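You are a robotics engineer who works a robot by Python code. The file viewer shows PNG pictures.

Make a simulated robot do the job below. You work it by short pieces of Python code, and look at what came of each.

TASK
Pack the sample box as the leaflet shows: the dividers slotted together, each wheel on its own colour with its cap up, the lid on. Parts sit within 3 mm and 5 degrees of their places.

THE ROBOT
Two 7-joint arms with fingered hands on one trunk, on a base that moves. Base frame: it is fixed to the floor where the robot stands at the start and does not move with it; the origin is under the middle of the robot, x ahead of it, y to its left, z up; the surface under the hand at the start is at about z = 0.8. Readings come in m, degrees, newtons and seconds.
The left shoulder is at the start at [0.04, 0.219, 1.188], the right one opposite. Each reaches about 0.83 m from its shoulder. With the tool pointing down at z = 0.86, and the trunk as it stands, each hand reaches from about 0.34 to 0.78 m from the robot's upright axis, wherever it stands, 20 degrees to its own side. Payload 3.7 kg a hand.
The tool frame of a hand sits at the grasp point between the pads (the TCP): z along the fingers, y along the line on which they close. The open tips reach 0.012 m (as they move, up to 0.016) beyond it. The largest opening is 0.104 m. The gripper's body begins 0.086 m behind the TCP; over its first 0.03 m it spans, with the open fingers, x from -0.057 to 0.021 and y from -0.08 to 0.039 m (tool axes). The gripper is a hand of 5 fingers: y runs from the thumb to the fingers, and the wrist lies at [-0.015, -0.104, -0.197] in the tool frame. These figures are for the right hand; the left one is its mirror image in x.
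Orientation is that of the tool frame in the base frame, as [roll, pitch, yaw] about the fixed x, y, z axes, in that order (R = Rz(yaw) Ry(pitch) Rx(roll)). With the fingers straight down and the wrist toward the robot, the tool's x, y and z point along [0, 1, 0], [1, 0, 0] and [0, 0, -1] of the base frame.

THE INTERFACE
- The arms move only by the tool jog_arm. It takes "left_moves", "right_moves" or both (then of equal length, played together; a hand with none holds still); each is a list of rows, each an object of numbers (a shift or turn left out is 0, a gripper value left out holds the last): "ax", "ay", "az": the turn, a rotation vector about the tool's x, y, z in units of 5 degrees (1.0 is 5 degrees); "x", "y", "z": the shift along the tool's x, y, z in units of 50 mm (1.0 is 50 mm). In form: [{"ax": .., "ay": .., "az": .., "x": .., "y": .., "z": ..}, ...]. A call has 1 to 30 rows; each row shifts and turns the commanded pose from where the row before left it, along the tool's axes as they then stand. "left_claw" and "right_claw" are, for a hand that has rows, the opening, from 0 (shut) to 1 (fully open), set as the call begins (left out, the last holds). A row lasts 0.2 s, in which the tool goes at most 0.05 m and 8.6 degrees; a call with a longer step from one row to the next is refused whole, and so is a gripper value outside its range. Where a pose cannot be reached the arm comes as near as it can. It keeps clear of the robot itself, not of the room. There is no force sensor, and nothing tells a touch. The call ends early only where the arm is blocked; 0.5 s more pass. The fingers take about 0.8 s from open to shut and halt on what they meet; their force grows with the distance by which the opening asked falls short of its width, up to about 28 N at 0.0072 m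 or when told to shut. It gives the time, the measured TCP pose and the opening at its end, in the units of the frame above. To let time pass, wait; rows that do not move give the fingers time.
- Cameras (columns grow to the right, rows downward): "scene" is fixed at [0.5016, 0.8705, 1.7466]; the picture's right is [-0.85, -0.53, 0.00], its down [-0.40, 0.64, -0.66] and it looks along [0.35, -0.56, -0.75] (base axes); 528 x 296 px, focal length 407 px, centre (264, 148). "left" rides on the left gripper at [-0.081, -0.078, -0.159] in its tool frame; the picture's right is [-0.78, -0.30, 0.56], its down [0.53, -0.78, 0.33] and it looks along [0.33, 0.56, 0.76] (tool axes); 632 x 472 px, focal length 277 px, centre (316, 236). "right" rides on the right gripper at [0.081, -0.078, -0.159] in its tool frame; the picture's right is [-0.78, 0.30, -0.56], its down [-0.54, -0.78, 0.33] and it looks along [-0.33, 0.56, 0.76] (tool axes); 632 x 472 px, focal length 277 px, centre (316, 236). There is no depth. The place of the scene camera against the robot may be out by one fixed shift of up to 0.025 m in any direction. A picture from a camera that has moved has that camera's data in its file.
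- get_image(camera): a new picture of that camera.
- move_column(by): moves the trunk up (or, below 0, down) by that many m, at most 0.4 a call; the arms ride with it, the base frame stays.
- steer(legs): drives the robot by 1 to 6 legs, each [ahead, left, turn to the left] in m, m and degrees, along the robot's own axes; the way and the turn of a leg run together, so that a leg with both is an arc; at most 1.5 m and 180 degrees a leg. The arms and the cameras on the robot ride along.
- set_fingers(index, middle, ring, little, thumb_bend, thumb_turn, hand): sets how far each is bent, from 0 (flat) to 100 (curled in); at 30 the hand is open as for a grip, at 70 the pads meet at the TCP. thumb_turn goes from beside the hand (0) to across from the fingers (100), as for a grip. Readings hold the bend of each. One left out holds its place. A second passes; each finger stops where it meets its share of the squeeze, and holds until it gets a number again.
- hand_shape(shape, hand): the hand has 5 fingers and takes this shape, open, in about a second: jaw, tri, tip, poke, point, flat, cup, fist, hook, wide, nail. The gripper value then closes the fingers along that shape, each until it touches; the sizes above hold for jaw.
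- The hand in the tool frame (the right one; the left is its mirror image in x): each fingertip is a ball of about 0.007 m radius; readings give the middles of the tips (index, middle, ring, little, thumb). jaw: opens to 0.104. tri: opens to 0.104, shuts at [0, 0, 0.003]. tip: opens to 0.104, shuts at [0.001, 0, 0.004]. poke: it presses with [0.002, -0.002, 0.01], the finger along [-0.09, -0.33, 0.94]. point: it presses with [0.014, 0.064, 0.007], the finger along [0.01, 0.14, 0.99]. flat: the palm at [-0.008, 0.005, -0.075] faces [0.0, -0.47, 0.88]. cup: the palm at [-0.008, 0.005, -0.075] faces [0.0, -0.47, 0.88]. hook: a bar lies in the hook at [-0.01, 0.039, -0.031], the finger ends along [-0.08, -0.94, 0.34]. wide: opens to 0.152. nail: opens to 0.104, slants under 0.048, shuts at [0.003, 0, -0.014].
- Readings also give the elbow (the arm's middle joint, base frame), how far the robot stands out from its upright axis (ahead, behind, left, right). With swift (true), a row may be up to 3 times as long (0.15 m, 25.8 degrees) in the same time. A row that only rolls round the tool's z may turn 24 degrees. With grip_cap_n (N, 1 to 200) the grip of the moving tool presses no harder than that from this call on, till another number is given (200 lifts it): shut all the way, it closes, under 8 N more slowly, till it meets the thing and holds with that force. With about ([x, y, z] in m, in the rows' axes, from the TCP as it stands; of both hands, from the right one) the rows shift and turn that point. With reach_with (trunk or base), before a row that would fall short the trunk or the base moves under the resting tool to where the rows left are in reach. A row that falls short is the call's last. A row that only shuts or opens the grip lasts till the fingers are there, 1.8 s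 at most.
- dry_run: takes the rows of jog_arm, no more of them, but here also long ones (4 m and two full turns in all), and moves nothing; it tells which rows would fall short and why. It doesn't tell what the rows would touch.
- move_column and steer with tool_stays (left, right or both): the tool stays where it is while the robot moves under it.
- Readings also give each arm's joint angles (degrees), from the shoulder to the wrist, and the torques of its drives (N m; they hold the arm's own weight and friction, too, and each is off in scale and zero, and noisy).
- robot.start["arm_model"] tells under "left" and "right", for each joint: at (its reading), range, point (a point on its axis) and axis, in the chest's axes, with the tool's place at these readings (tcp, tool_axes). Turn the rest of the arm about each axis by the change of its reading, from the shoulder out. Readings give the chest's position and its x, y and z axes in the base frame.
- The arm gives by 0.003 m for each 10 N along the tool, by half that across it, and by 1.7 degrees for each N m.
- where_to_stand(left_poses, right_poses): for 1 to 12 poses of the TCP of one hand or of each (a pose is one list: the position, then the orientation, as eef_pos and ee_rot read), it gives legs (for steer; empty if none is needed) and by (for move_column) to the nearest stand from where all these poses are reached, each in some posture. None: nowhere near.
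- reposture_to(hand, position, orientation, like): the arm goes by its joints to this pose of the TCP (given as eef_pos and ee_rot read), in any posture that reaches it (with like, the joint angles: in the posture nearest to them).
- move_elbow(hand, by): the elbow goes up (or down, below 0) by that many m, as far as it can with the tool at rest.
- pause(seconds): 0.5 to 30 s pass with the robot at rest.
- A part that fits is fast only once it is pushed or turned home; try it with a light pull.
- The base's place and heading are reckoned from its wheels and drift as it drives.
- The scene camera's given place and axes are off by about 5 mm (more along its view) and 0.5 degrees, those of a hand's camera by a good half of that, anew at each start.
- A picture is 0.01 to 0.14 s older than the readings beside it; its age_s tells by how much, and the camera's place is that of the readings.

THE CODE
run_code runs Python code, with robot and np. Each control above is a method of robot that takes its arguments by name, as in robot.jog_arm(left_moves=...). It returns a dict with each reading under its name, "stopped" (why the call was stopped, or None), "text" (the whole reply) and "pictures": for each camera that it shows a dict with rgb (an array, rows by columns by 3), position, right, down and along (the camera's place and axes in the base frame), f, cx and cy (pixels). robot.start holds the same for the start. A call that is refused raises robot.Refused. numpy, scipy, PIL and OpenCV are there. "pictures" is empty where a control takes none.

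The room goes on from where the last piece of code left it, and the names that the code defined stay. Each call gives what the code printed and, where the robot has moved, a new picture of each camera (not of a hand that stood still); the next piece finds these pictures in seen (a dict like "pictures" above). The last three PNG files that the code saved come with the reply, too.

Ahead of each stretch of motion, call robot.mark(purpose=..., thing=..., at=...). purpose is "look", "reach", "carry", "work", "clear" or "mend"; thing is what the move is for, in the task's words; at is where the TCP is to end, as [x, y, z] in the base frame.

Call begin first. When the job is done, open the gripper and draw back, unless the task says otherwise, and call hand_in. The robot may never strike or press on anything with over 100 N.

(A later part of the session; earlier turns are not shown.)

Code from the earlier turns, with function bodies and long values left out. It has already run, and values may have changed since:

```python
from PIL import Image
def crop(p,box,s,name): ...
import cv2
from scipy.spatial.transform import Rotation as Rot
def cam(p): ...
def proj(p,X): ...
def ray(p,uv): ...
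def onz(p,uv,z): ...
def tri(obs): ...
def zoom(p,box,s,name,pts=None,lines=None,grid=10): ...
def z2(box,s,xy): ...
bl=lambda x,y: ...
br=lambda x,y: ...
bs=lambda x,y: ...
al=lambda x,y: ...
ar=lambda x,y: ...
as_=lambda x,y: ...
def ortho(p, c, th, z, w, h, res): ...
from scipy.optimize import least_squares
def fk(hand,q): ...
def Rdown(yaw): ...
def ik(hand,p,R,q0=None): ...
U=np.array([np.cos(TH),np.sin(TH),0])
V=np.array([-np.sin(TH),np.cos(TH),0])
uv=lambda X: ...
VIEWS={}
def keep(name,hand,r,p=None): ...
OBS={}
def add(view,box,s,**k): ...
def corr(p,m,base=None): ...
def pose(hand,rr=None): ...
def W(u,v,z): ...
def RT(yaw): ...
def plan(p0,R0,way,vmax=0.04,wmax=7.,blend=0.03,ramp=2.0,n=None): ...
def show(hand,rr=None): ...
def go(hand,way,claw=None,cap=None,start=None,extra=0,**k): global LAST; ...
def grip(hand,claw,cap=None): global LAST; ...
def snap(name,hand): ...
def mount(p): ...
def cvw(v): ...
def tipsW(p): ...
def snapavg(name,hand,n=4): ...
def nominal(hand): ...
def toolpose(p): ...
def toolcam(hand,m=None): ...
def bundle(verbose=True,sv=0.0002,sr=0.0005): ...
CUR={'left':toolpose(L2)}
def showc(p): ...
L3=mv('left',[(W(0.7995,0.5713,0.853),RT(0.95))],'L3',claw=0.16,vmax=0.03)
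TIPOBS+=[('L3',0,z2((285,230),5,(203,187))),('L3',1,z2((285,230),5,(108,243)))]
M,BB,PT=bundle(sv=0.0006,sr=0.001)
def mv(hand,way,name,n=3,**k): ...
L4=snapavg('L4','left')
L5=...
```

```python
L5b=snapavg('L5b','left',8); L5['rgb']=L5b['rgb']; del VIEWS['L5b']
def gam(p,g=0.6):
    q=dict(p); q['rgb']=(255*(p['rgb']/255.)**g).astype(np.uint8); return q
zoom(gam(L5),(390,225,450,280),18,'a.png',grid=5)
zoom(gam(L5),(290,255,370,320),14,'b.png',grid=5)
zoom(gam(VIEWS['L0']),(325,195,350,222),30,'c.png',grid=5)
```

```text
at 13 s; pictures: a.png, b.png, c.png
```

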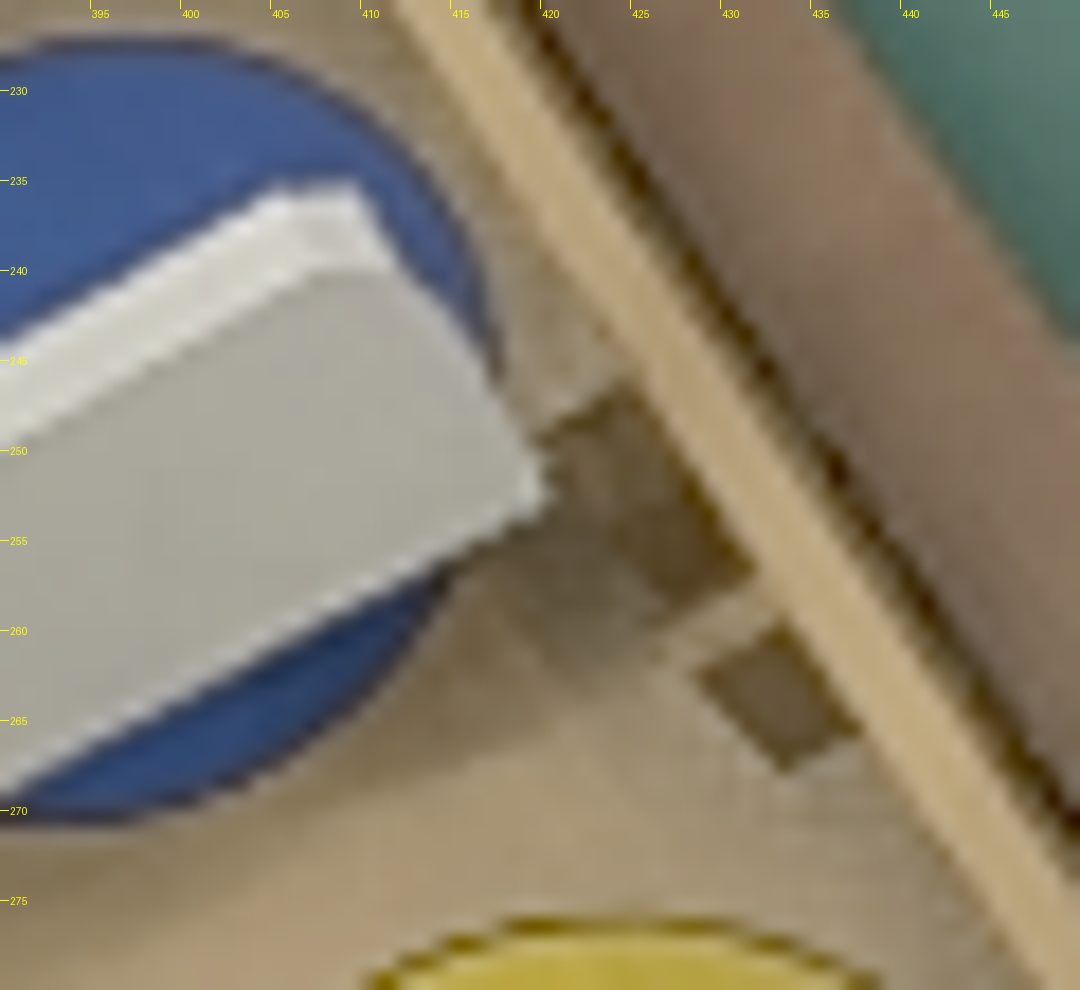

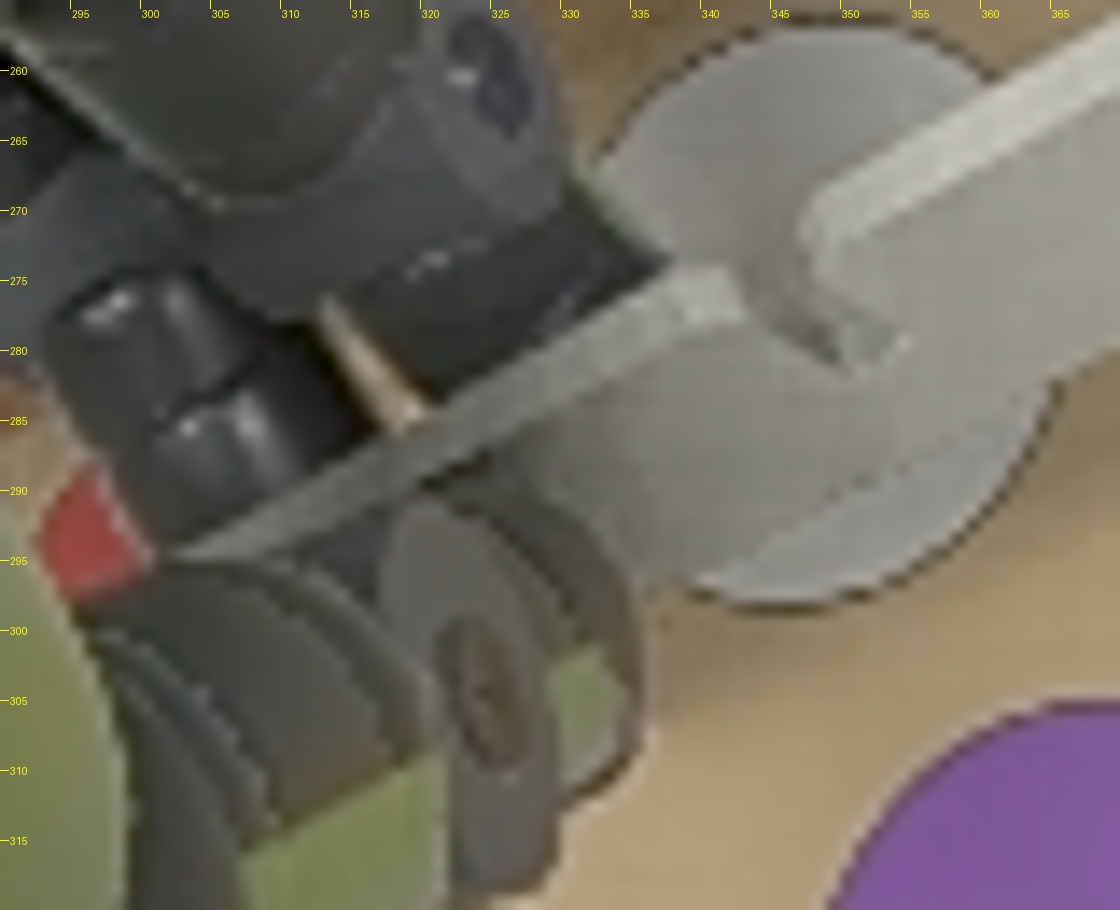

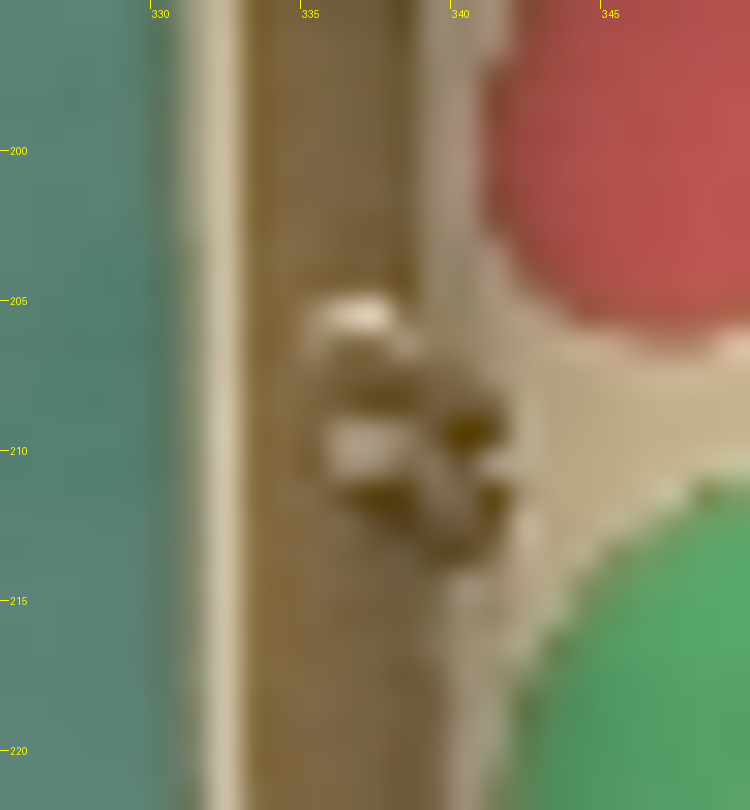

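```python
from scipy.ndimage import map_coordinates, gaussian_filter
from matplotlib.path import Path as MPath
```

```text
Traceback (most recent call last):
  File "code19", line 3, in <module>
    from matplotlib.path import Path as MPath
ModuleNotFoundError: No module named 'matplotlib'
at 13 s; pictures: none, as the robot has not moved
```

```python
from scipy.ndimage import map_coordinates, gaussian_filter
def inpoly(poly,q):
    c=np.array(poly,np.float32); return np.array([cv2.pointPolygonTest(c,(float(a),float(b)),False)>=0 for a,b in q],bool)
def prof(p,q,nrm,ts):
    img=p['rgb'].astype(float); xy=q[:,None,:]+ts[None,:,None]*nrm[:,None,:]; tg=np.stack([-nrm[:,1],nrm[:,0]],1)
    out=0
    for k in(-.8,0,.8):
        z=xy+k*tg[:,None,:]; out=out+np.stack([map_coordinates(img[...,c],[z[...,1]-.5,z[...,0]-.5],order=1,mode='nearest') for c in range(3)],-1)/3
    return out
def findedge(p,q,nrm,rng=2.5,mode='grad',mn=6):
    ts=np.arange(-rng-1,rng+1.01,.1); pr=prof(p,q,nrm,ts)
    if mode=='chroma':
        s=pr.sum(-1,keepdims=True)+15; pr=pr/s*300
    g=pr[:,10:]-pr[:,:-10]; tm=(ts[10:]+ts[:-10])/2
    if mode=='up': m=g.mean(-1)
    elif mode=='down': m=-g.mean(-1)
    else: m=np.linalg.norm(g,axis=-1)/1.7
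    i=m.argmax(1); ok=(i>3)&(i<len(tm)-4)&(m.max(1)>mn)
    w=np.clip(m-0.6*m.max(1,keepdims=True),0,None)*(np.abs(tm[None]-tm[i][:,None])<1.2)
    t=(w*tm).sum(1)/(w.sum(1)+1e-9)
    return q+t[:,None]*nrm,ok
def seg(a,b,n,lo=0.03,hi=0.97):
    a,b=np.array(a,float),np.array(b,float); t=np.linspace(lo,hi,n)[:,None]; return a+(b-a)*t,np.tile((b-a)/np.linalg.norm(b-a),(n,1))
def circ(c,r,n=48):
    a=np.linspace(0,2*np.pi,n,endpoint=False); return np.array(c)+r*np.stack([np.cos(a),np.sin(a),0*a],1),np.stack([-np.sin(a),np.cos(a),0*a],1)
CELL={'red':(1,1),'white':(1,0),'blue':(1,-1),'green':(-1,1),'purple':(-1,0),'yellow':(-1,-1)}
def boxcurves(s):
    pu,pv,r,A,B,t,H=s[:7]; C={}
    for k,(i,j) in CELL.items(): C[k]=circ([i*pu/2,j*pv,0],r)
    for nm,a,b in(('o',A,B),('i',A-t,B-t)):
        C[nm+'far']=seg([b,a,H],[b,-a,H],40);C[nm+'near']=seg([-b,a,H],[-b,-a,H],40);C[nm+'left']=seg([b,a,H],[-b,a,H],30);C[nm+'right']=seg([b,-a,H],[-b,-a,H],30)
    return C
def T_(x,base=None):  # small pose vector -> (R,t); object axes u,v,z
    return Rot.from_rotvec(x[3:6]).as_matrix()@np.stack([U,V,[0,0,1.]],1),np.array(x[:3])
def measure(p,curves,T,masks=(),rng=2.5,modes={},skip=(),mn=6):
    R,t=T; out={}
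    for k,(X,D) in curves.items():
        if k in skip: continue
        Xw=X@R.T+t; q=proj(p,Xw); q2=proj(p,Xw+1e-4*D@R.T); tg=q2-q; tg/=np.linalg.norm(tg,axis=1,keepdims=True); nrm=np.stack([tg[:,1],-tg[:,0]],1)
        e,ok=findedge(p,q,nrm,rng,modes.get(k,'grad'),mn)
        ok&=(q[:,0]>4)&(q[:,0]<p['rgb'].shape[1]-4)&(q[:,1]>4)&(q[:,1]<p['rgb'].shape[0]-4)
        for m in masks: ok&=~inpoly(m,q)
        if ok.any(): out[k]=(np.where(ok)[0],e[ok],nrm[ok])
    return out
def resid(p,curves,T,meas):
    R,t=T; return np.concatenate([((proj(p,curves[k][0][i]@R.T+t)-e)*n).sum(1) for k,(i,e,n) in meas.items()])
def drawfit(p,curves,T,meas,box,s,name):
    R,t=T; from PIL import ImageDraw
    zoom(gam(p,.7),box,s,name,lines=[c[0]@R.T+t for c in curves.values()]); im=Image.open(name); d=ImageDraw.Draw(im)
    for k,(i,e,n) in meas.items():
        for a in (e-np.array(box[:2]))*s: d.ellipse([a[0]-1.5,a[1]-1.5,a[0]+1.5,a[1]+1.5],fill=(255,0,0))
    im.save(name)
add('L5',(270,190),5,rim_blue=(632,24),rim_yel=(1040,640),rim_green=(84,1052),screw_yel=(1130,666),screw_green=(142,1097),screw_blue=(688,28),s2_r=(78,40))
M,BB,PT=bundle(False,sv=0.0006,sr=0.001)
for n in('rim_blue','rim_red','rim_green','rim_yel','white'): print(n,uv(PT[n]))
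HANDL=[(0,180),(235,180),(300,215),(342,268),(341,315),(300,352),(215,345),(150,472),(0,472)]
DIV=[(300,285),(405,231),(413,232),(424,254),(335,302)]
shape=np.array([.048,.048,.018,.0738,.050,.0025,.025])
def fitbox(p,x0,masks,shape,it=(6,3,2),free=False):
    x=np.array(x0,float); s=np.array(shape)
    for rng in it:
        C=boxcurves(s); modes={k:'chroma' for k in CELL}
        me=measure(p,C,T_(x),masks,rng if rng>2.5 else 1.6,modes,skip=[k for k in C if k not in CELL] if rng>2.5 else [])
        if free:
            o=least_squares(lambda y:np.r_[resid(p,boxcurves(np.r_[y[6],s[1],y[7:]]),T_(y),me),(y[6:]-s[[0,2,3,4,5,6]])/.004],np.r_[x,s[[0,2,3,4,5,6]]],loss='cauchy',f_scale=.3,x_scale=.001); x=o.x[:6]; s=np.r_[o.x[6],s[1],o.x[7:]]
        else:
            o=least_squares(lambda y:resid(p,boxcurves(s),T_(y),me),x,loss='cauchy',f_scale=.3,x_scale=.001); x=o.x
    return x,s,me,np.median(np.abs(o.fun))
xb,sh,me,e=fitbox(cvw('L5'),np.r_[W(.594,.5035,.8067),0,0,.01],[HANDL,DIV],shape,it=(5,3,3,2,2),free=True)
print(uv(xb[:3]),uv(np.degrees(xb[3:])),np.round(sh*1000,2),e)
drawfit(cvw('L5'),boxcurves(sh),T_(xb),me,(270,190,510,430),5,'a.png')
```

```text
rim_blue [0.6449 0.4305 0.8332]
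rim_red [0.6434 0.5776 0.8331]
rim_green [0.5445 0.5757 0.834 ]
rim_yel [0.5428 0.4296 0.8374]
white [0.6189 0.5033 0.8085]
[0.5952 0.5043 0.8072] [0.1294 0.1769 0.454 ] [48.41 48.   18.65 73.85 49.94  2.82 25.22] 0.08248244138137635
at 13 s; pictures: a.png
```

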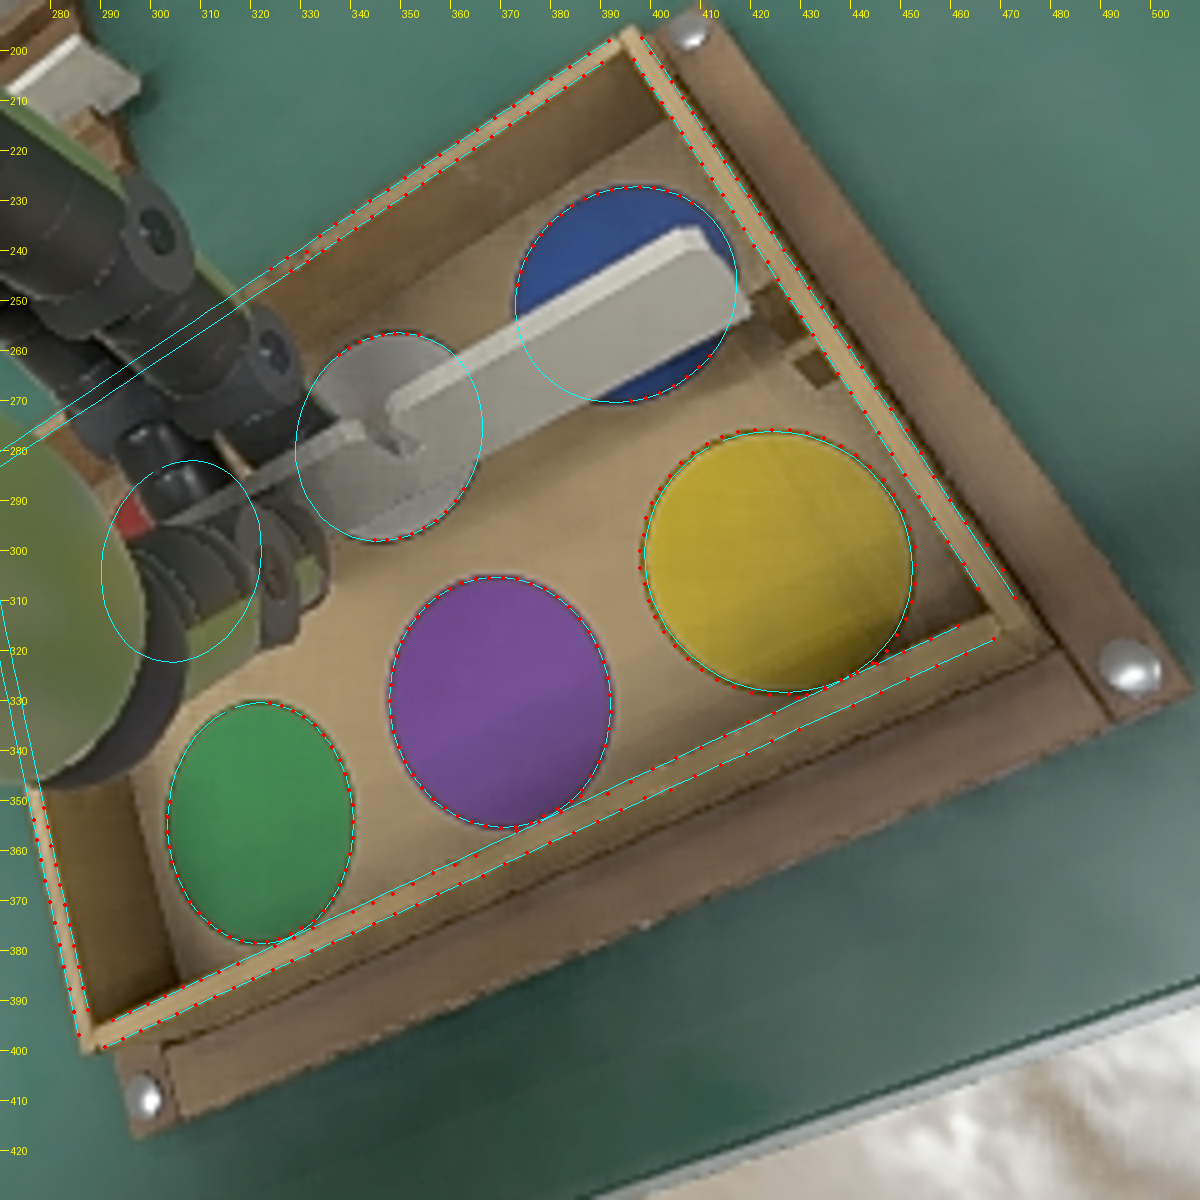

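```python
OBS['rim_yel']['L5']=z2((270,190),5,(1024,629))
M,BB,PT=bundle(False,sv=0.0006,sr=0.001)
for n in('rim_blue','rim_red','rim_green','rim_yel','white','long_r','long_l','s1_r','s1_l','s2_r','s2_l'): print(n,uv(PT[n]))
print(M['left'])
def boxcurves(s):
    pu,pv,r,A,B,t,H=s[:7]; C={}; dr=s[7:13] if len(s)>7 else np.zeros(6)
    for n,(k,(i,j)) in enumerate(CELL.items()): C[k]=circ([i*pu/2,j*pv,0],r+dr[n])
    for nm,a,b in(('o',A,B),('i',A-t,B-t)):
        C[nm+'far']=seg([b,a,H],[b,-a,H],40);C[nm+'near']=seg([-b,a,H],[-b,-a,H],40);C[nm+'left']=seg([b,a,H],[-b,a,H],30);C[nm+'right']=seg([b,-a,H],[-b,-a,H],30)
    return C
vs={'L5':[HANDL,DIV],'L1':[],'L0':[]}
s=np.r_[sh,np.zeros(6)]; xs={v:xb.copy() for v in vs}
def occl(p,x,s):  # hide disc parts that lie behind the rim
    R,t=T_(x); a,b=s[3]-s[5]-.0012,s[4]-s[5]-.0012; return proj(p,np.array([[b,a,s[6]],[b,-a,s[6]],[-b,-a,s[6]],[-b,a,s[6]]])@R.T+t)
def boxmeas(p,x,s,masks,rng,rim=True):
    C=boxcurves(s); me=measure(p,C,T_(x),masks,rng,{k:'chroma' for k in CELL},skip=[] if rim else [k for k in C if k not in CELL]); pol=occl(p,x,s)
    for k in CELL:
        if k in me:
            i,e,n=me[k]; ok=inpoly(pol,e); me[k]=(i[ok],e[ok],n[ok])
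    return me
for it,rng in enumerate((4,2.5,1.2,1.0,1.0)):
    ms={v:boxmeas(cvw(v),xs[v],s,vs[v],rng if v!='L5' else 1.5,rim=it>1 or v=='L5') for v in vs}; cs={v:cvw(v) for v in vs}
    def f(y):
        ss=np.r_[y[18],.048,y[19:]]; C=boxcurves(ss)
        return np.r_[np.concatenate([resid(cs[v],C,T_(y[6*i:6*i+6]),ms[v]) for i,v in enumerate(vs)]),y[24:]/.001,(y[18:24]-s[[0,2,3,4,5,6]])/.005]
    o=least_squares(f,np.r_[np.concatenate([xs[v] for v in vs]),s[0],s[2:]],loss='cauchy',f_scale=.3,x_scale=.001)
    xs={v:o.x[6*i:6*i+6] for i,v in enumerate(vs)}; s=np.r_[o.x[18],.048,o.x[19:]]
print(np.round(s*1000,2),np.median(np.abs(o.fun)))
for v in vs: print(v,uv(xs[v][:3]),uv(np.degrees(xs[v][3:])))
SH=s.copy()
zoom(gam(L4),(335,225,425,295),12,'a.png',grid=5)
zoom(gam(L5),(335,225,425,295),12,'b.png',grid=5)
zoom(gam(L3),(350,235,440,305),12,'c.png',grid=5)
```

```text
rim_blue [0.6449 0.4305 0.8331]
rim_red [0.6434 0.5776 0.8332]
rim_green [0.5445 0.5757 0.834 ]
rim_yel [0.5447 0.4304 0.8348]
white [0.6189 0.5033 0.8084]
long_r [0.7995 0.5003 0.833 ]
long_l [0.798  0.6395 0.8326]
s1_r [0.7597 0.5243 0.8336]
s1_l [0.7585 0.6151 0.8335]
s2_r [0.7198 0.5242 0.8326]
s2_l [0.7187 0.6147 0.8335]
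[ 0.00082968 -0.00168515  0.0025701  -0.0023026   0.00486778 -0.00159147]
[ 4.851e+01  4.800e+01  1.865e+01  7.387e+01  4.985e+01  2.790e+00
  2.534e+01  1.000e-01  3.000e-02 -1.900e-01 -5.000e-02 -6.000e-02
  5.600e-01] 0.08120523816125715
L5 [0.5953 0.5044 0.8071] [ 0.2489 -0.091   0.4759]
L1 [0.5934 0.5045 0.8069] [-0.0211 -0.1429  0.5351]
L0 [0.5956 0.5031 0.8084] [-0.4227  0.1205  0.2557]
at 13 s; pictures: a.png, b.png, c.png
```

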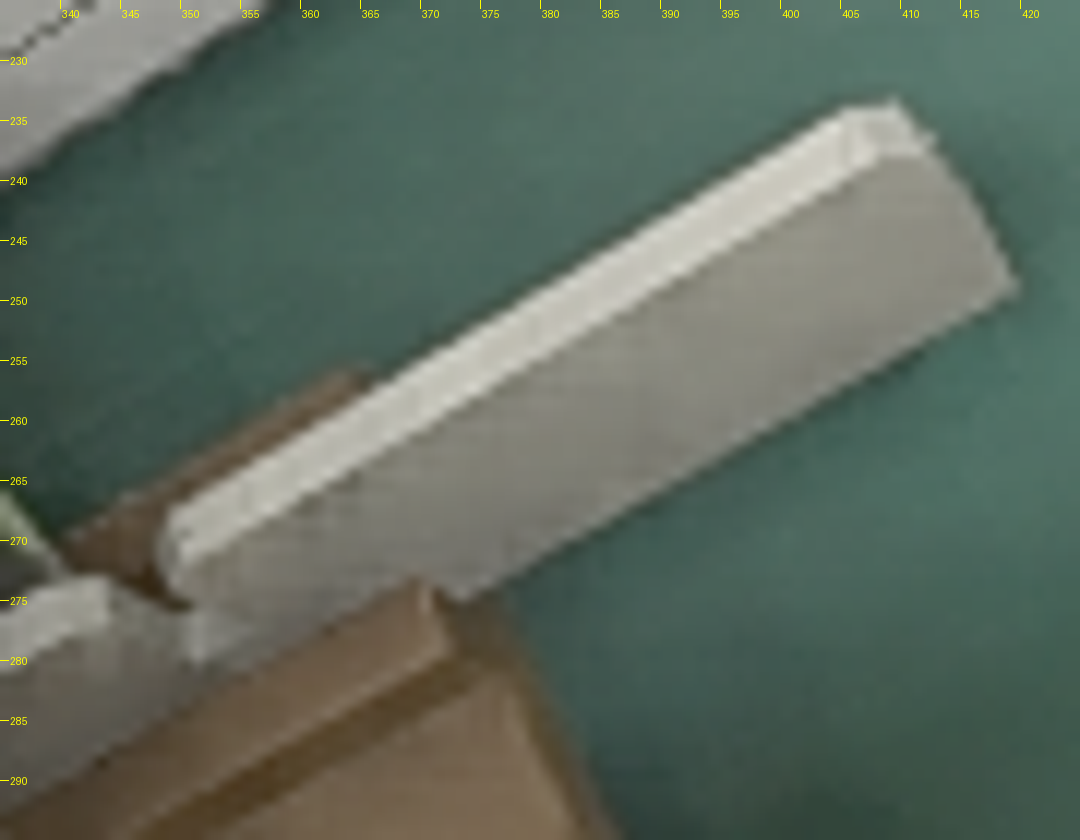

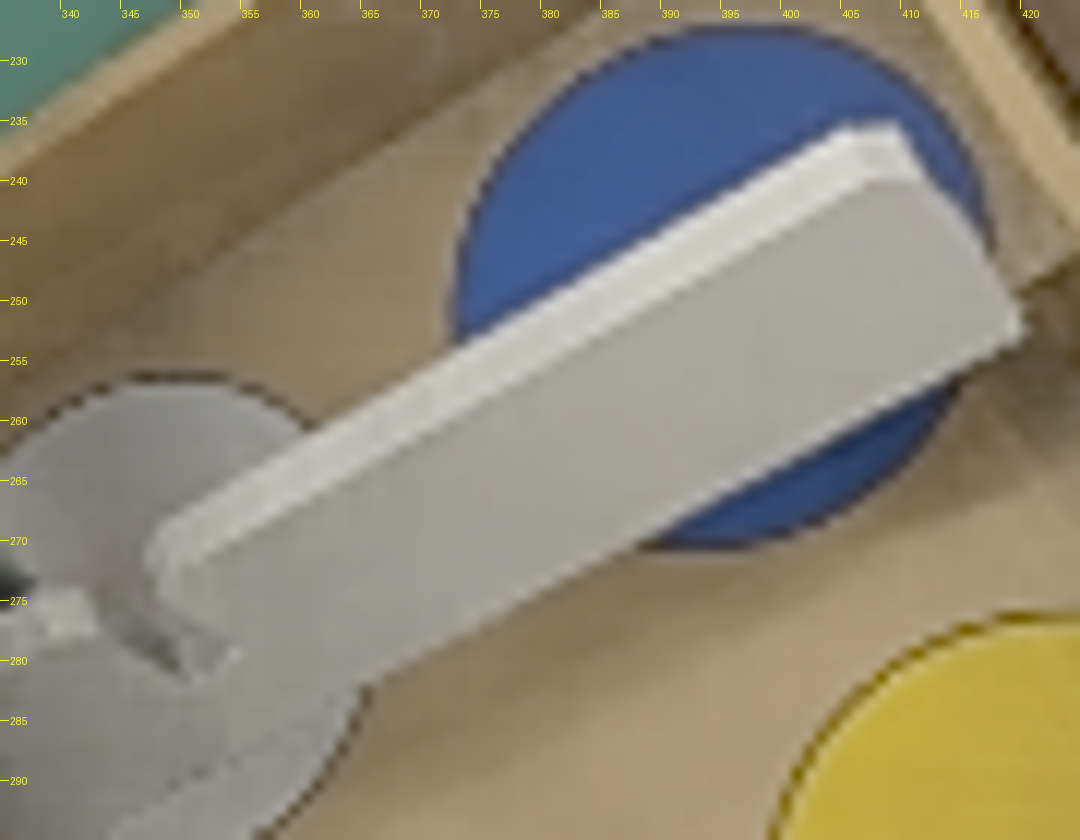

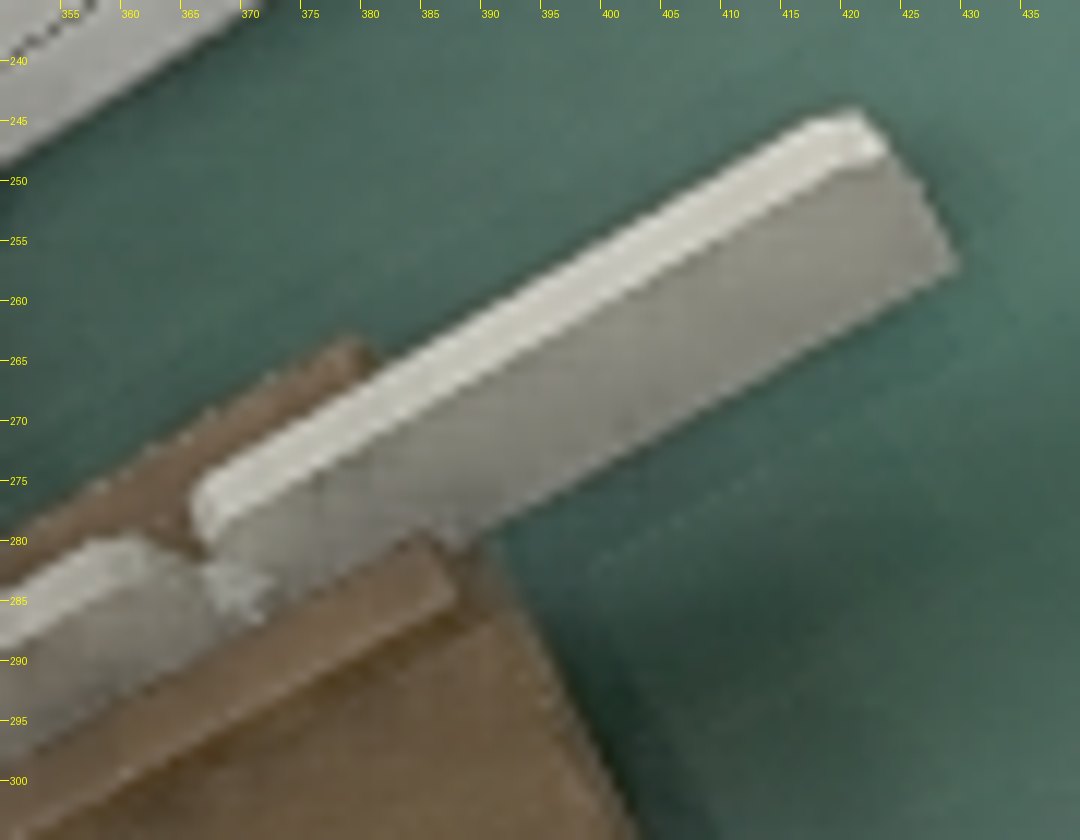

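```python
def divcurves(th,h,a=.0697):
    e=th/2
    return dict(tfR=seg([e,-.029,0],[e,-a+.004,0],30),tnR=seg([-e,-.029,0],[-e,-a+.004,0],30),
      tfM=seg([e,.004,0],[e,-.017,0],16),tnM=seg([-e,-.008,0],[-e,-.017,0],8),bR=seg([-e,-.040,-h],[-e,-a+.005,-h],24),bM=seg([-e,-.018,-h],[-e,-.040,-h],16))
# L3/L4 cameras resected on the bundle's fixed points
def resect(v):
    p=cvw(v); ns=[n for n in PT if v in OBS[n]]
    o=least_squares(lambda m:np.r_[np.concatenate([(proj(corr(p,m),PT[n])-OBS[n][v])/.3 for n in ns]),m[:3]/.0007,m[3:]/.001],np.zeros(6),x_scale=.001); return corr(p,o.x)
c3,c4,c2=resect('L3'),resect('L4'),resect('L2')
xd=np.r_[(PT['long_r']+PT['long_l'])/2,0,0,np.radians(.65)]
mo=dict(tfR='grad',tnR='grad')
for rng in(2.5,1.5,1.2):
    th_,h_=(.003,.023) if rng==2.5 else o.x[-2:]
    C=divcurves(th_,h_); ms=[measure(c,C,T_(xd),[],rng,skip=['bM','tnM']+(['tfM'] if c is not c2 else [])) for c in(c2,c3)]
    o=least_squares(lambda y:np.concatenate([resid(c,divcurves(*y[-2:]),T_(np.r_[xd[:3]+y[0]*U+[0,0,y[1]],0,0,y[2]]),m) for c,m in zip((c2,c3),ms)]+[[y[0]/.002,y[1]/.002]]),[0,0,xd[5],th_,h_],x_scale=.001,loss='cauchy',f_scale=.3)
    xd=np.r_[xd[:3]+o.x[0]*U+[0,0,o.x[1]],0,0,o.x[2]]
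print('in rack',uv(xd[:3]),np.degrees(xd[5]),o.x[-2:],np.median(np.abs(o.fun)))
DTH,DH=o.x[-2:]
def onplane(p,q,T,u):
    R,t=T; c,d=ray(p,q); c=R.T@(c-t); d=R.T@d; return c+d*(u-c[0])/d[0]
def onzloc(p,q,T,z):
    R,t=T; c,d=ray(p,q); c=R.T@(c-t); d=R.T@d; return c+d*(z-c[2])/d[2]
for nm,q,z in [('K1far',(815,117),0),('K1near',(843,170),0),('nfar',(195,487),0),('nnear',(222,533),0),('K3',(959,266),-DH),('K2far',(860,106),-.002)]:
    print('L3',nm,np.round(onzloc(c3,z2((350,235),12,q),T_(xd),z)*1000,1))
for nm,q,z in [('K1far',(843,107),0),('K1near',(878,160),0),('nfar',(165,515),0),('nnear',(185,565),0),('K3',(1019,290),-DH),('K2far',(895,97),-.002)]:
    print('L4',nm,np.round(onzloc(c4,z2((335,225),12,q),T_(xd),z)*1000,1))
```

```text
in rack [0.7978 0.5699 0.836 ] 0.573094589115593 [0.00311047 0.02150369] 0.037529329055779465
L3 K1far [  1.7 -67.9   0. ]
L3 K1near [ -1.7 -67.7   0. ]
L3 nfar [  1.2 -27.6   0. ]
L3 nnear [ -2.  -27.9   0. ]
L3 K3 [ -1.5 -68.7 -21.5]
L3 K2far [  1.8 -70.1  -2. ]
L4 K1far [  0.8 -67.8   0. ]
L4 K1near [ -2.5 -67.9   0. ]
L4 nfar [  0.9 -28.2   0. ]
L4 nnear [ -2.1 -28.2   0. ]
L4 K3 [ -2.6 -68.6 -21.5]
L4 K2far [  0.8 -69.9  -2. ]
at 13 s; pictures: none, as the robot has not moved
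```

```python
xd=np.r_[(PT['long_r']+PT['long_l'])/2,0,0,np.radians(.65)]; xd[2]=.8335
for rng in(2.5,1.5,1.2):
    th_,h_=(.003,.023) if rng==2.5 else o.x[-2:]
    C=divcurves(th_,h_); ms=[measure(c,C,T_(xd),[],rng,skip=['bM','tnM']+(['tfM'] if c is not c2 else [])) for c in(c2,c3)]
    o=least_squares(lambda y:np.concatenate([resid(c,divcurves(*y[-2:]),T_(np.r_[xd[:3]+y[0]*U,0,0,y[1]]),m) for c,m in zip((c2,c3),ms)]),[0,xd[5],th_,h_],x_scale=.001,loss='cauchy',f_scale=.3)
    xd=np.r_[xd[:3]+o.x[0]*U,0,0,o.x[1]]
print('in rack',uv(xd[:3]),np.degrees(xd[5]),o.x[-2:],np.median(np.abs(o.fun)))
DTH,DH=o.x[-2:]
KP={}
for nm,q,z in [('K1far',(815,117),0),('K1near',(843,170),0),('nfar',(195,487),0),('nnear',(222,533),0),('K3',(959,266),-DH),('K2far',(860,106),-.002)]:
    a=onzloc(c3,z2((350,235),12,q),T_(xd),z); print('L3',nm,np.round(a*1000,1)); KP[nm]=[a[1]]
for nm,q,z in [('K1far',(843,107),0),('K1near',(878,160),0),('nfar',(165,515),0),('nnear',(185,565),0),('K3',(1019,290),-DH),('K2far',(895,97),-.002)]:
    a=onzloc(c4,z2((335,225),12,q),T_(xd),z); print('L4',nm,np.round(a*1000,1)); KP[nm].append(a[1])
e=DTH/2
KM=dict(K1far=[e,np.mean(KP['K1far']),0],K1near=[-e,np.mean(KP['K1near']),0],nfar=[e,np.mean(KP['nfar']),0],nnear=[-e,np.mean(KP['nnear']),0],K3=[-e,np.mean(KP['K3']),-DH],K2far=[e,np.mean(KP['K2far']),-.002])
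K5={k:z2((335,225),12,q) for k,q in dict(K1far=(838,125),K1near=(876,180),K2far=(895,120),K3=(1024,335),nfar=(155,523),nnear=(180,572)).items()}
def toolW(p):  # tool pose that belongs to a corrected camera
    c,R,*_=cam(p); ct,Rt,*_=cam(toolcam(p['hand'])); Rw=R.T@Rt; return c-Rw@ct,Rw
t4,R4=toolW(c4); print('tool at L4',uv(t4))
grip_loc=T_(xd)[0].T@(t4+R4@[0,0,.0035]-xd[:3]); print('grip point on divider',grip_loc)
c5=cvw('L5'); t5,R5=toolW(c5); x=np.r_[xd[:3]+t5-t4,0,0,.005]
def fitdiv(c,x,K=None,skip=(),masks=(),rngs=(4,2,1.5),gl=None,sig=(.0007,.001,.0007)):
    t5,R5=toolW(c); C=divcurves(DTH,DH); gl=np.r_[0,grip_loc[1:]] if gl is None else gl
    for rng in rngs:
        me=measure(c,C,T_(x),masks,rng,skip=skip,mn=3)
        def f(y):
            R,t=T_(y); r=[resid(c,C,T_(y),me)/.3,(R.T@(t5+R5@[0,0,.0035]-t)-gl)/sig]
            if K: r+=[(proj(c,R@KM[k]+t)-q)/.4 for k,q in K.items()]
            return np.concatenate(r)
        o=least_squares(f,x,x_scale=.001,loss='soft_l1'); x=o.x
    return x,me,o
x=least_squares(lambda y:np.r_[np.concatenate([proj(c5,T_(y)[0]@KM[k]+y[:3])-q for k,q in K5.items()]),(y[:3]-x[:3])/.001,y[3:]/.05],x).x
x5,me,o=fitdiv(c5,x,K5,rngs=(1.5,1.2))
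print('tool',uv(t5),'div',uv(x5[:3]),uv(np.degrees(x5[3:])),np.median(np.abs(o.fun)),np.round(np.sqrt(np.diag(np.linalg.inv(o.jac.T@o.jac)))*1000,2))
print('grip',T_(x5)[0].T@(t5+R5@[0,0,.0035]-x5[:3]))
def relbox(xb,xd_,pts):
    Rb,tb=T_(xb);R,t=T_(xd_); return np.round((np.array(pts)@R.T+t-tb)@Rb*1000,2)
ENDS=[[0,-.07,-DH],[0,.07,-DH],[0,-.07,0],[0,.07,0]]
print(relbox(xs['L5'],x5,ENDS))
drawfit(c5,divcurves(DTH,DH),T_(x5),me,(300,225,430,310),9,'a.png')
```

```text
in rack [0.7988 0.5699 0.8335] 0.6398564388140578 [0.00314449 0.02178893] 0.07682524990510037
L3 K1far [  1.8 -67.7   0. ]
L3 K1near [ -1.7 -67.5   0. ]
L3 nfar [  1.4 -26.8   0. ]
L3 nnear [ -2.  -27.2   0. ]
L3 K3 [ -1.5 -68.5 -21.8]
L3 K2far [  1.9 -69.9  -2. ]
L4 K1far [  1.  -67.5   0. ]
L4 K1near [ -2.3 -67.6   0. ]
L4 nfar [  1.2 -27.3   0. ]
L4 nnear [ -1.8 -27.3   0. ]
L4 K3 [ -2.5 -68.4 -21.8]
L4 K2far [  1.  -69.7  -2. ]
tool at L4 [0.7995 0.5707 0.8272]
grip point on divider [ 0.00076798  0.00079318 -0.00976386]
tool [0.5941 0.5054 0.8631] div [0.5938 0.5053 0.8689] [ 0.4686  4.3474 -1.2014] 0.2636339246648913 [ 0.37  0.13  0.71 14.46  5.27  7.93]
grip [ 1.02998498e-03  5.41929200e-05 -9.25156572e-03]
[[ -5.14 -68.67  39.86]
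 [ -1.    71.27  40.28]
 [ -3.45 -68.79  61.58]
 [  0.69  71.15  62.  ]]
at 13 s; pictures: a.png
```

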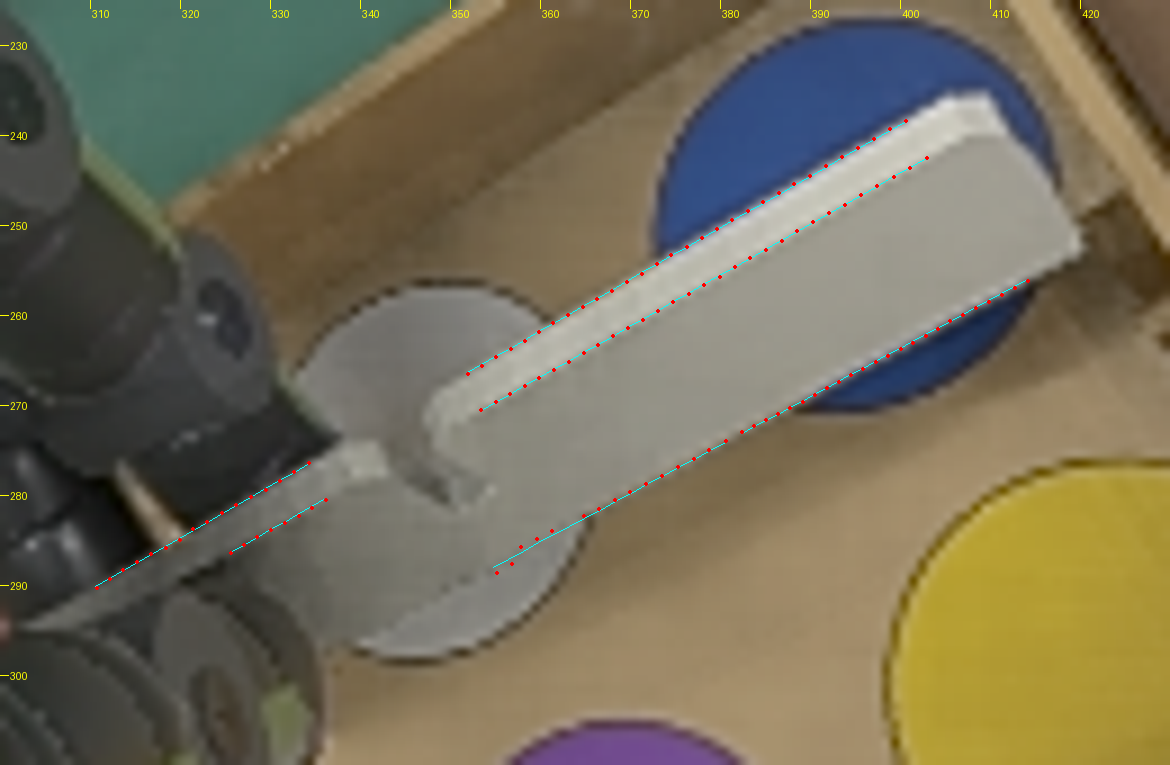

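```python
def H(R,t):
    A=np.eye(4);A[:3,:3]=R;A[:3,3]=t;return A
def aim(hand,c,Tobj,Ttar):
    t,R=toolW(c); D=np.linalg.inv(H(R,t))@Ttar@np.linalg.inv(Tobj)@H(R,t); N=H(CUR[hand][1],CUR[hand][0])@D
    print('move',uv(N[:3,3]-CUR[hand][0])*1000,'turn',uv(Rot.from_matrix(N[:3,:3]@CUR[hand][1].T).as_rotvec(degrees=True))); return N[:3,3],N[:3,:3]
xb5=xs['L5'].copy(); xb5[3:]=W(0.15,0,0.48)*np.pi/180
xb5=least_squares(lambda y:np.r_[resid(c5,boxcurves(SH),T_(y),boxmeas(c5,xs['L5'],SH,[HANDL,DIV],1.5))],xs['L5'],loss='cauchy',f_scale=.3,x_scale=.001).x
p_,R_=aim('left',c5,H(*T_(x5)),H(*T_(xb5))@H(np.eye(3),[0,0,.0265+DH]))
L6=mv('left',[(p_,R_)],'L6',n=6,vmax=0.01)
def boxpose(c,x0,masks,rngs=(4,2.5,1.5,1.2)):
    x=np.array(x0,float); C=boxcurves(SH)
    for rng in rngs:
        me=boxmeas(c,x,SH,masks,rng,rim=rng<2)
        o=least_squares(lambda y:np.r_[resid(c,C,T_(y),me),y[3:5]/.002],x,loss='cauchy',f_scale=.3,x_scale=.001); x=o.x
    print('box',uv(x[:3]),np.round(uv(np.degrees(x[3:])),2),'med',np.median(np.abs(o.fun)).round(3)); return x,me
def carry_over(x,c_old,c_new):
    t0,R0=toolW(c_old);t1,R1=toolW(c_new); A=H(R1,t1)@np.linalg.inv(H(R0,t0))@H(*T_(x))
    return np.r_[A[:3,3],Rot.from_matrix(A[:3,:3]@T_(np.zeros(6))[0].T).as_rotvec()]
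c6=cvw('L6'); xb6,meb=boxpose(c6,xb5,[HANDL,DIV])
x6,me,o=fitdiv(c6,carry_over(x5,c5,c6),K5,rngs=(1.5,1.2))
print(uv(np.degrees(x6[3:])),np.median(np.abs(o.fun)));print(relbox(xb6,x6,ENDS))
Rb,tb=T_(xb6)
zoom(gam(c6),(370,205,450,285),13,'a.png',grid=5,lines=[np.array([[0,-.071,0],[0,-.071,.0253]])@Rb.T+tb,np.array([[0,-.071,0],[0,-.04,0]])@Rb.T+tb])
```

```text
move [  1.8  -1.1 -13.5] turn [-0.1722 -4.4369  1.6806]
left t 14.2 uvz [0.5956 0.5025 0.8492] yaw 2.12 zaxis [ 7.68e-02 -7.00e-04 -9.97e-01] gap 0.0 stopped None chest [0.2712, 0.3132, 1.1879]
  tips [[-0.007, 0.0055, 0.0041], [0.0097, 0.0065, 0.0032], [0.0249, -0.0052, -0.0653], [0.0366, -0.0062, -0.0697], [0.0002, -0.0057, 0.002]] bend [70.0, 70.0, 100.0, 100.0, 71.0, 100.0]
  q [52.3, 38.0, -77.1, 118.4, 18.6, -84.1, 78.2] tau [13.98, 1.07, 4.36, 2.53, -1.09, 0.15, 0.01]
  cmd [0.596  0.5024 0.8505] cam-cmd [-0.   0.1 -0.1] read-cmd [-0.5  0.1 -1.3] rot cam-cmd [ 0.01 -0.   -0.22]
box [0.5961 0.5025 0.8066] [ 0.06 -0.14  0.54] med 0.078
[0.3968 0.2392 0.7413] 0.24871771661101674
[[ -0.69 -69.94  27.53]
 [ -1.16  70.06  28.37]
 [ -0.54 -70.07  49.32]
 [ -1.02  69.93  50.16]]
at 14 s; pictures: scene, left, a.png
```

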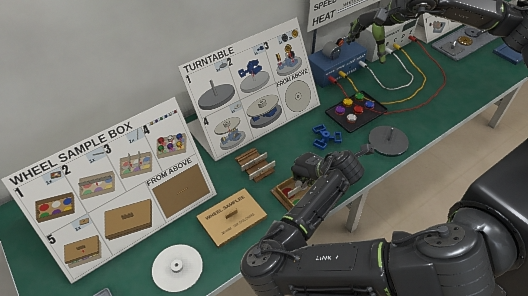

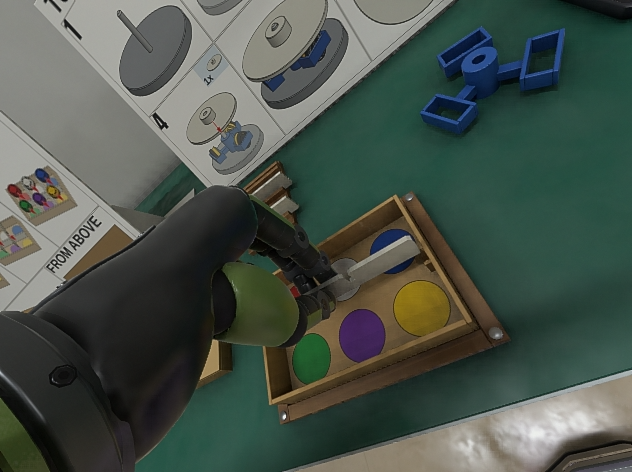

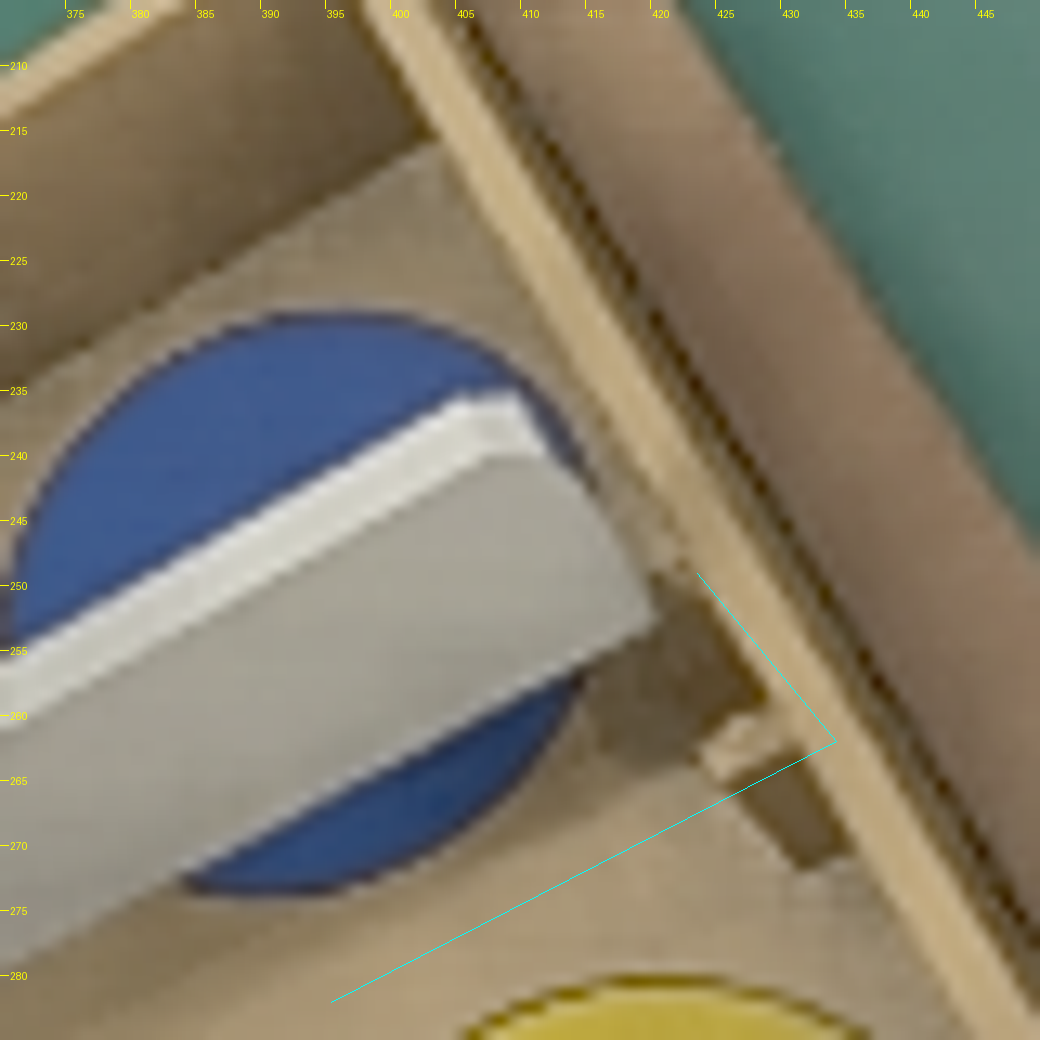

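```python
Tb=T_(xb6)
print('near guide foot',np.round(onzloc(c6,z2((370,205),13,(806,870)),Tb,0)*1000,1))
for nm,q in dict(a=(700,748),b=(722,783),c=(652,573)).items():
    c,d=ray(c6,z2((370,205),13,q)); c=Tb[0].T@(c-Tb[1]); d=Tb[0].T@d
    print(nm,[np.round((c+d*(z-c[2])/d[2])*1000,1) for z in(.012,.015,.018)])
p_,R_=aim('left',c6,H(*T_(x6)),H(*T_(xb6))@H(np.eye(3),[0,0,.0125+DH]))
L7=mv('left',[(p_,CUR['left'][1])],'L7',n=6,vmax=0.006)
c7=cvw('L7'); xb7,meb=boxpose(c7,xb6,[HANDL,DIV])
x7,me,o=fitdiv(c7,carry_over(x6,c6,c7),K5,rngs=(1.5,1.2))
print(uv(np.degrees(x7[3:])),np.median(np.abs(o.fun)));print(relbox(xb7,x7,ENDS))
Rb,tb=T_(xb7)
zoom(gam(c7),(370,205,450,285),13,'a.png',grid=5,lines=[np.array([[0,-.071,0],[0,-.071,.0253]])@Rb.T+tb,np.array([[-.0015,-.071,0],[-.0015,-.04,0]])@Rb.T+tb],pts=list(K5.values()))
```

```text
near guide foot [ -5.7 -66.3   0. ]
a [array([ -2.1, -65.7,  12. ]), array([ -3.5, -66. ,  15. ]), array([ -4.8, -66.3,  18. ])]
b [array([ -4.4, -65.8,  12. ]), array([ -5.7, -66.1,  15. ]), array([ -7. , -66.4,  18. ])]
c [array([  7.9, -68. ,  12. ]), array([  6.4, -68.3,  15. ]), array([  4.9, -68.5,  18. ])]
move [  0.9   0.1 -15.4] turn [-0.337  -0.3834 -0.1979]
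left t 15.5 uvz [0.597  0.5034 0.8328] yaw 2.12 zaxis [ 7.68e-02 -7.00e-04 -9.97e-01] gap 0.0 stopped None chest [0.2712, 0.3133, 1.1879]
  tips [[-0.007, 0.0055, 0.0041], [0.0097, 0.0065, 0.0032], [0.0248, -0.0043, -0.0662], [0.0366, -0.0062, -0.0697], [0.0005, -0.0061, 0.0024]] bend [70.0, 70.0, 100.0, 100.0, 71.0, 100.0]
  q [50.7, 37.8, -77.8, 116.6, 16.6, -82.0, 78.4] tau [13.52, 1.62, 4.38, 3.03, -1.01, 0.17, -0.02]
  cmd [0.5969 0.5024 0.8351] cam-cmd [-0.7  2.1  0.1] read-cmd [ 0.2  0.9 -2.3] rot cam-cmd [ 0.11  0.03 -0.21]
box [0.5951 0.5048 0.8076] [ 0.06 -0.12  0.55] med 0.092
[ 0.1806 -0.4572  0.4223] 0.18349526778112524
[[  0.35 -70.27  11.38]
 [  0.65  69.73  11.67]
 [  0.22 -70.31  33.17]
 [  0.52  69.69  33.46]]
at 16 s; pictures: scene, left, a.png
```

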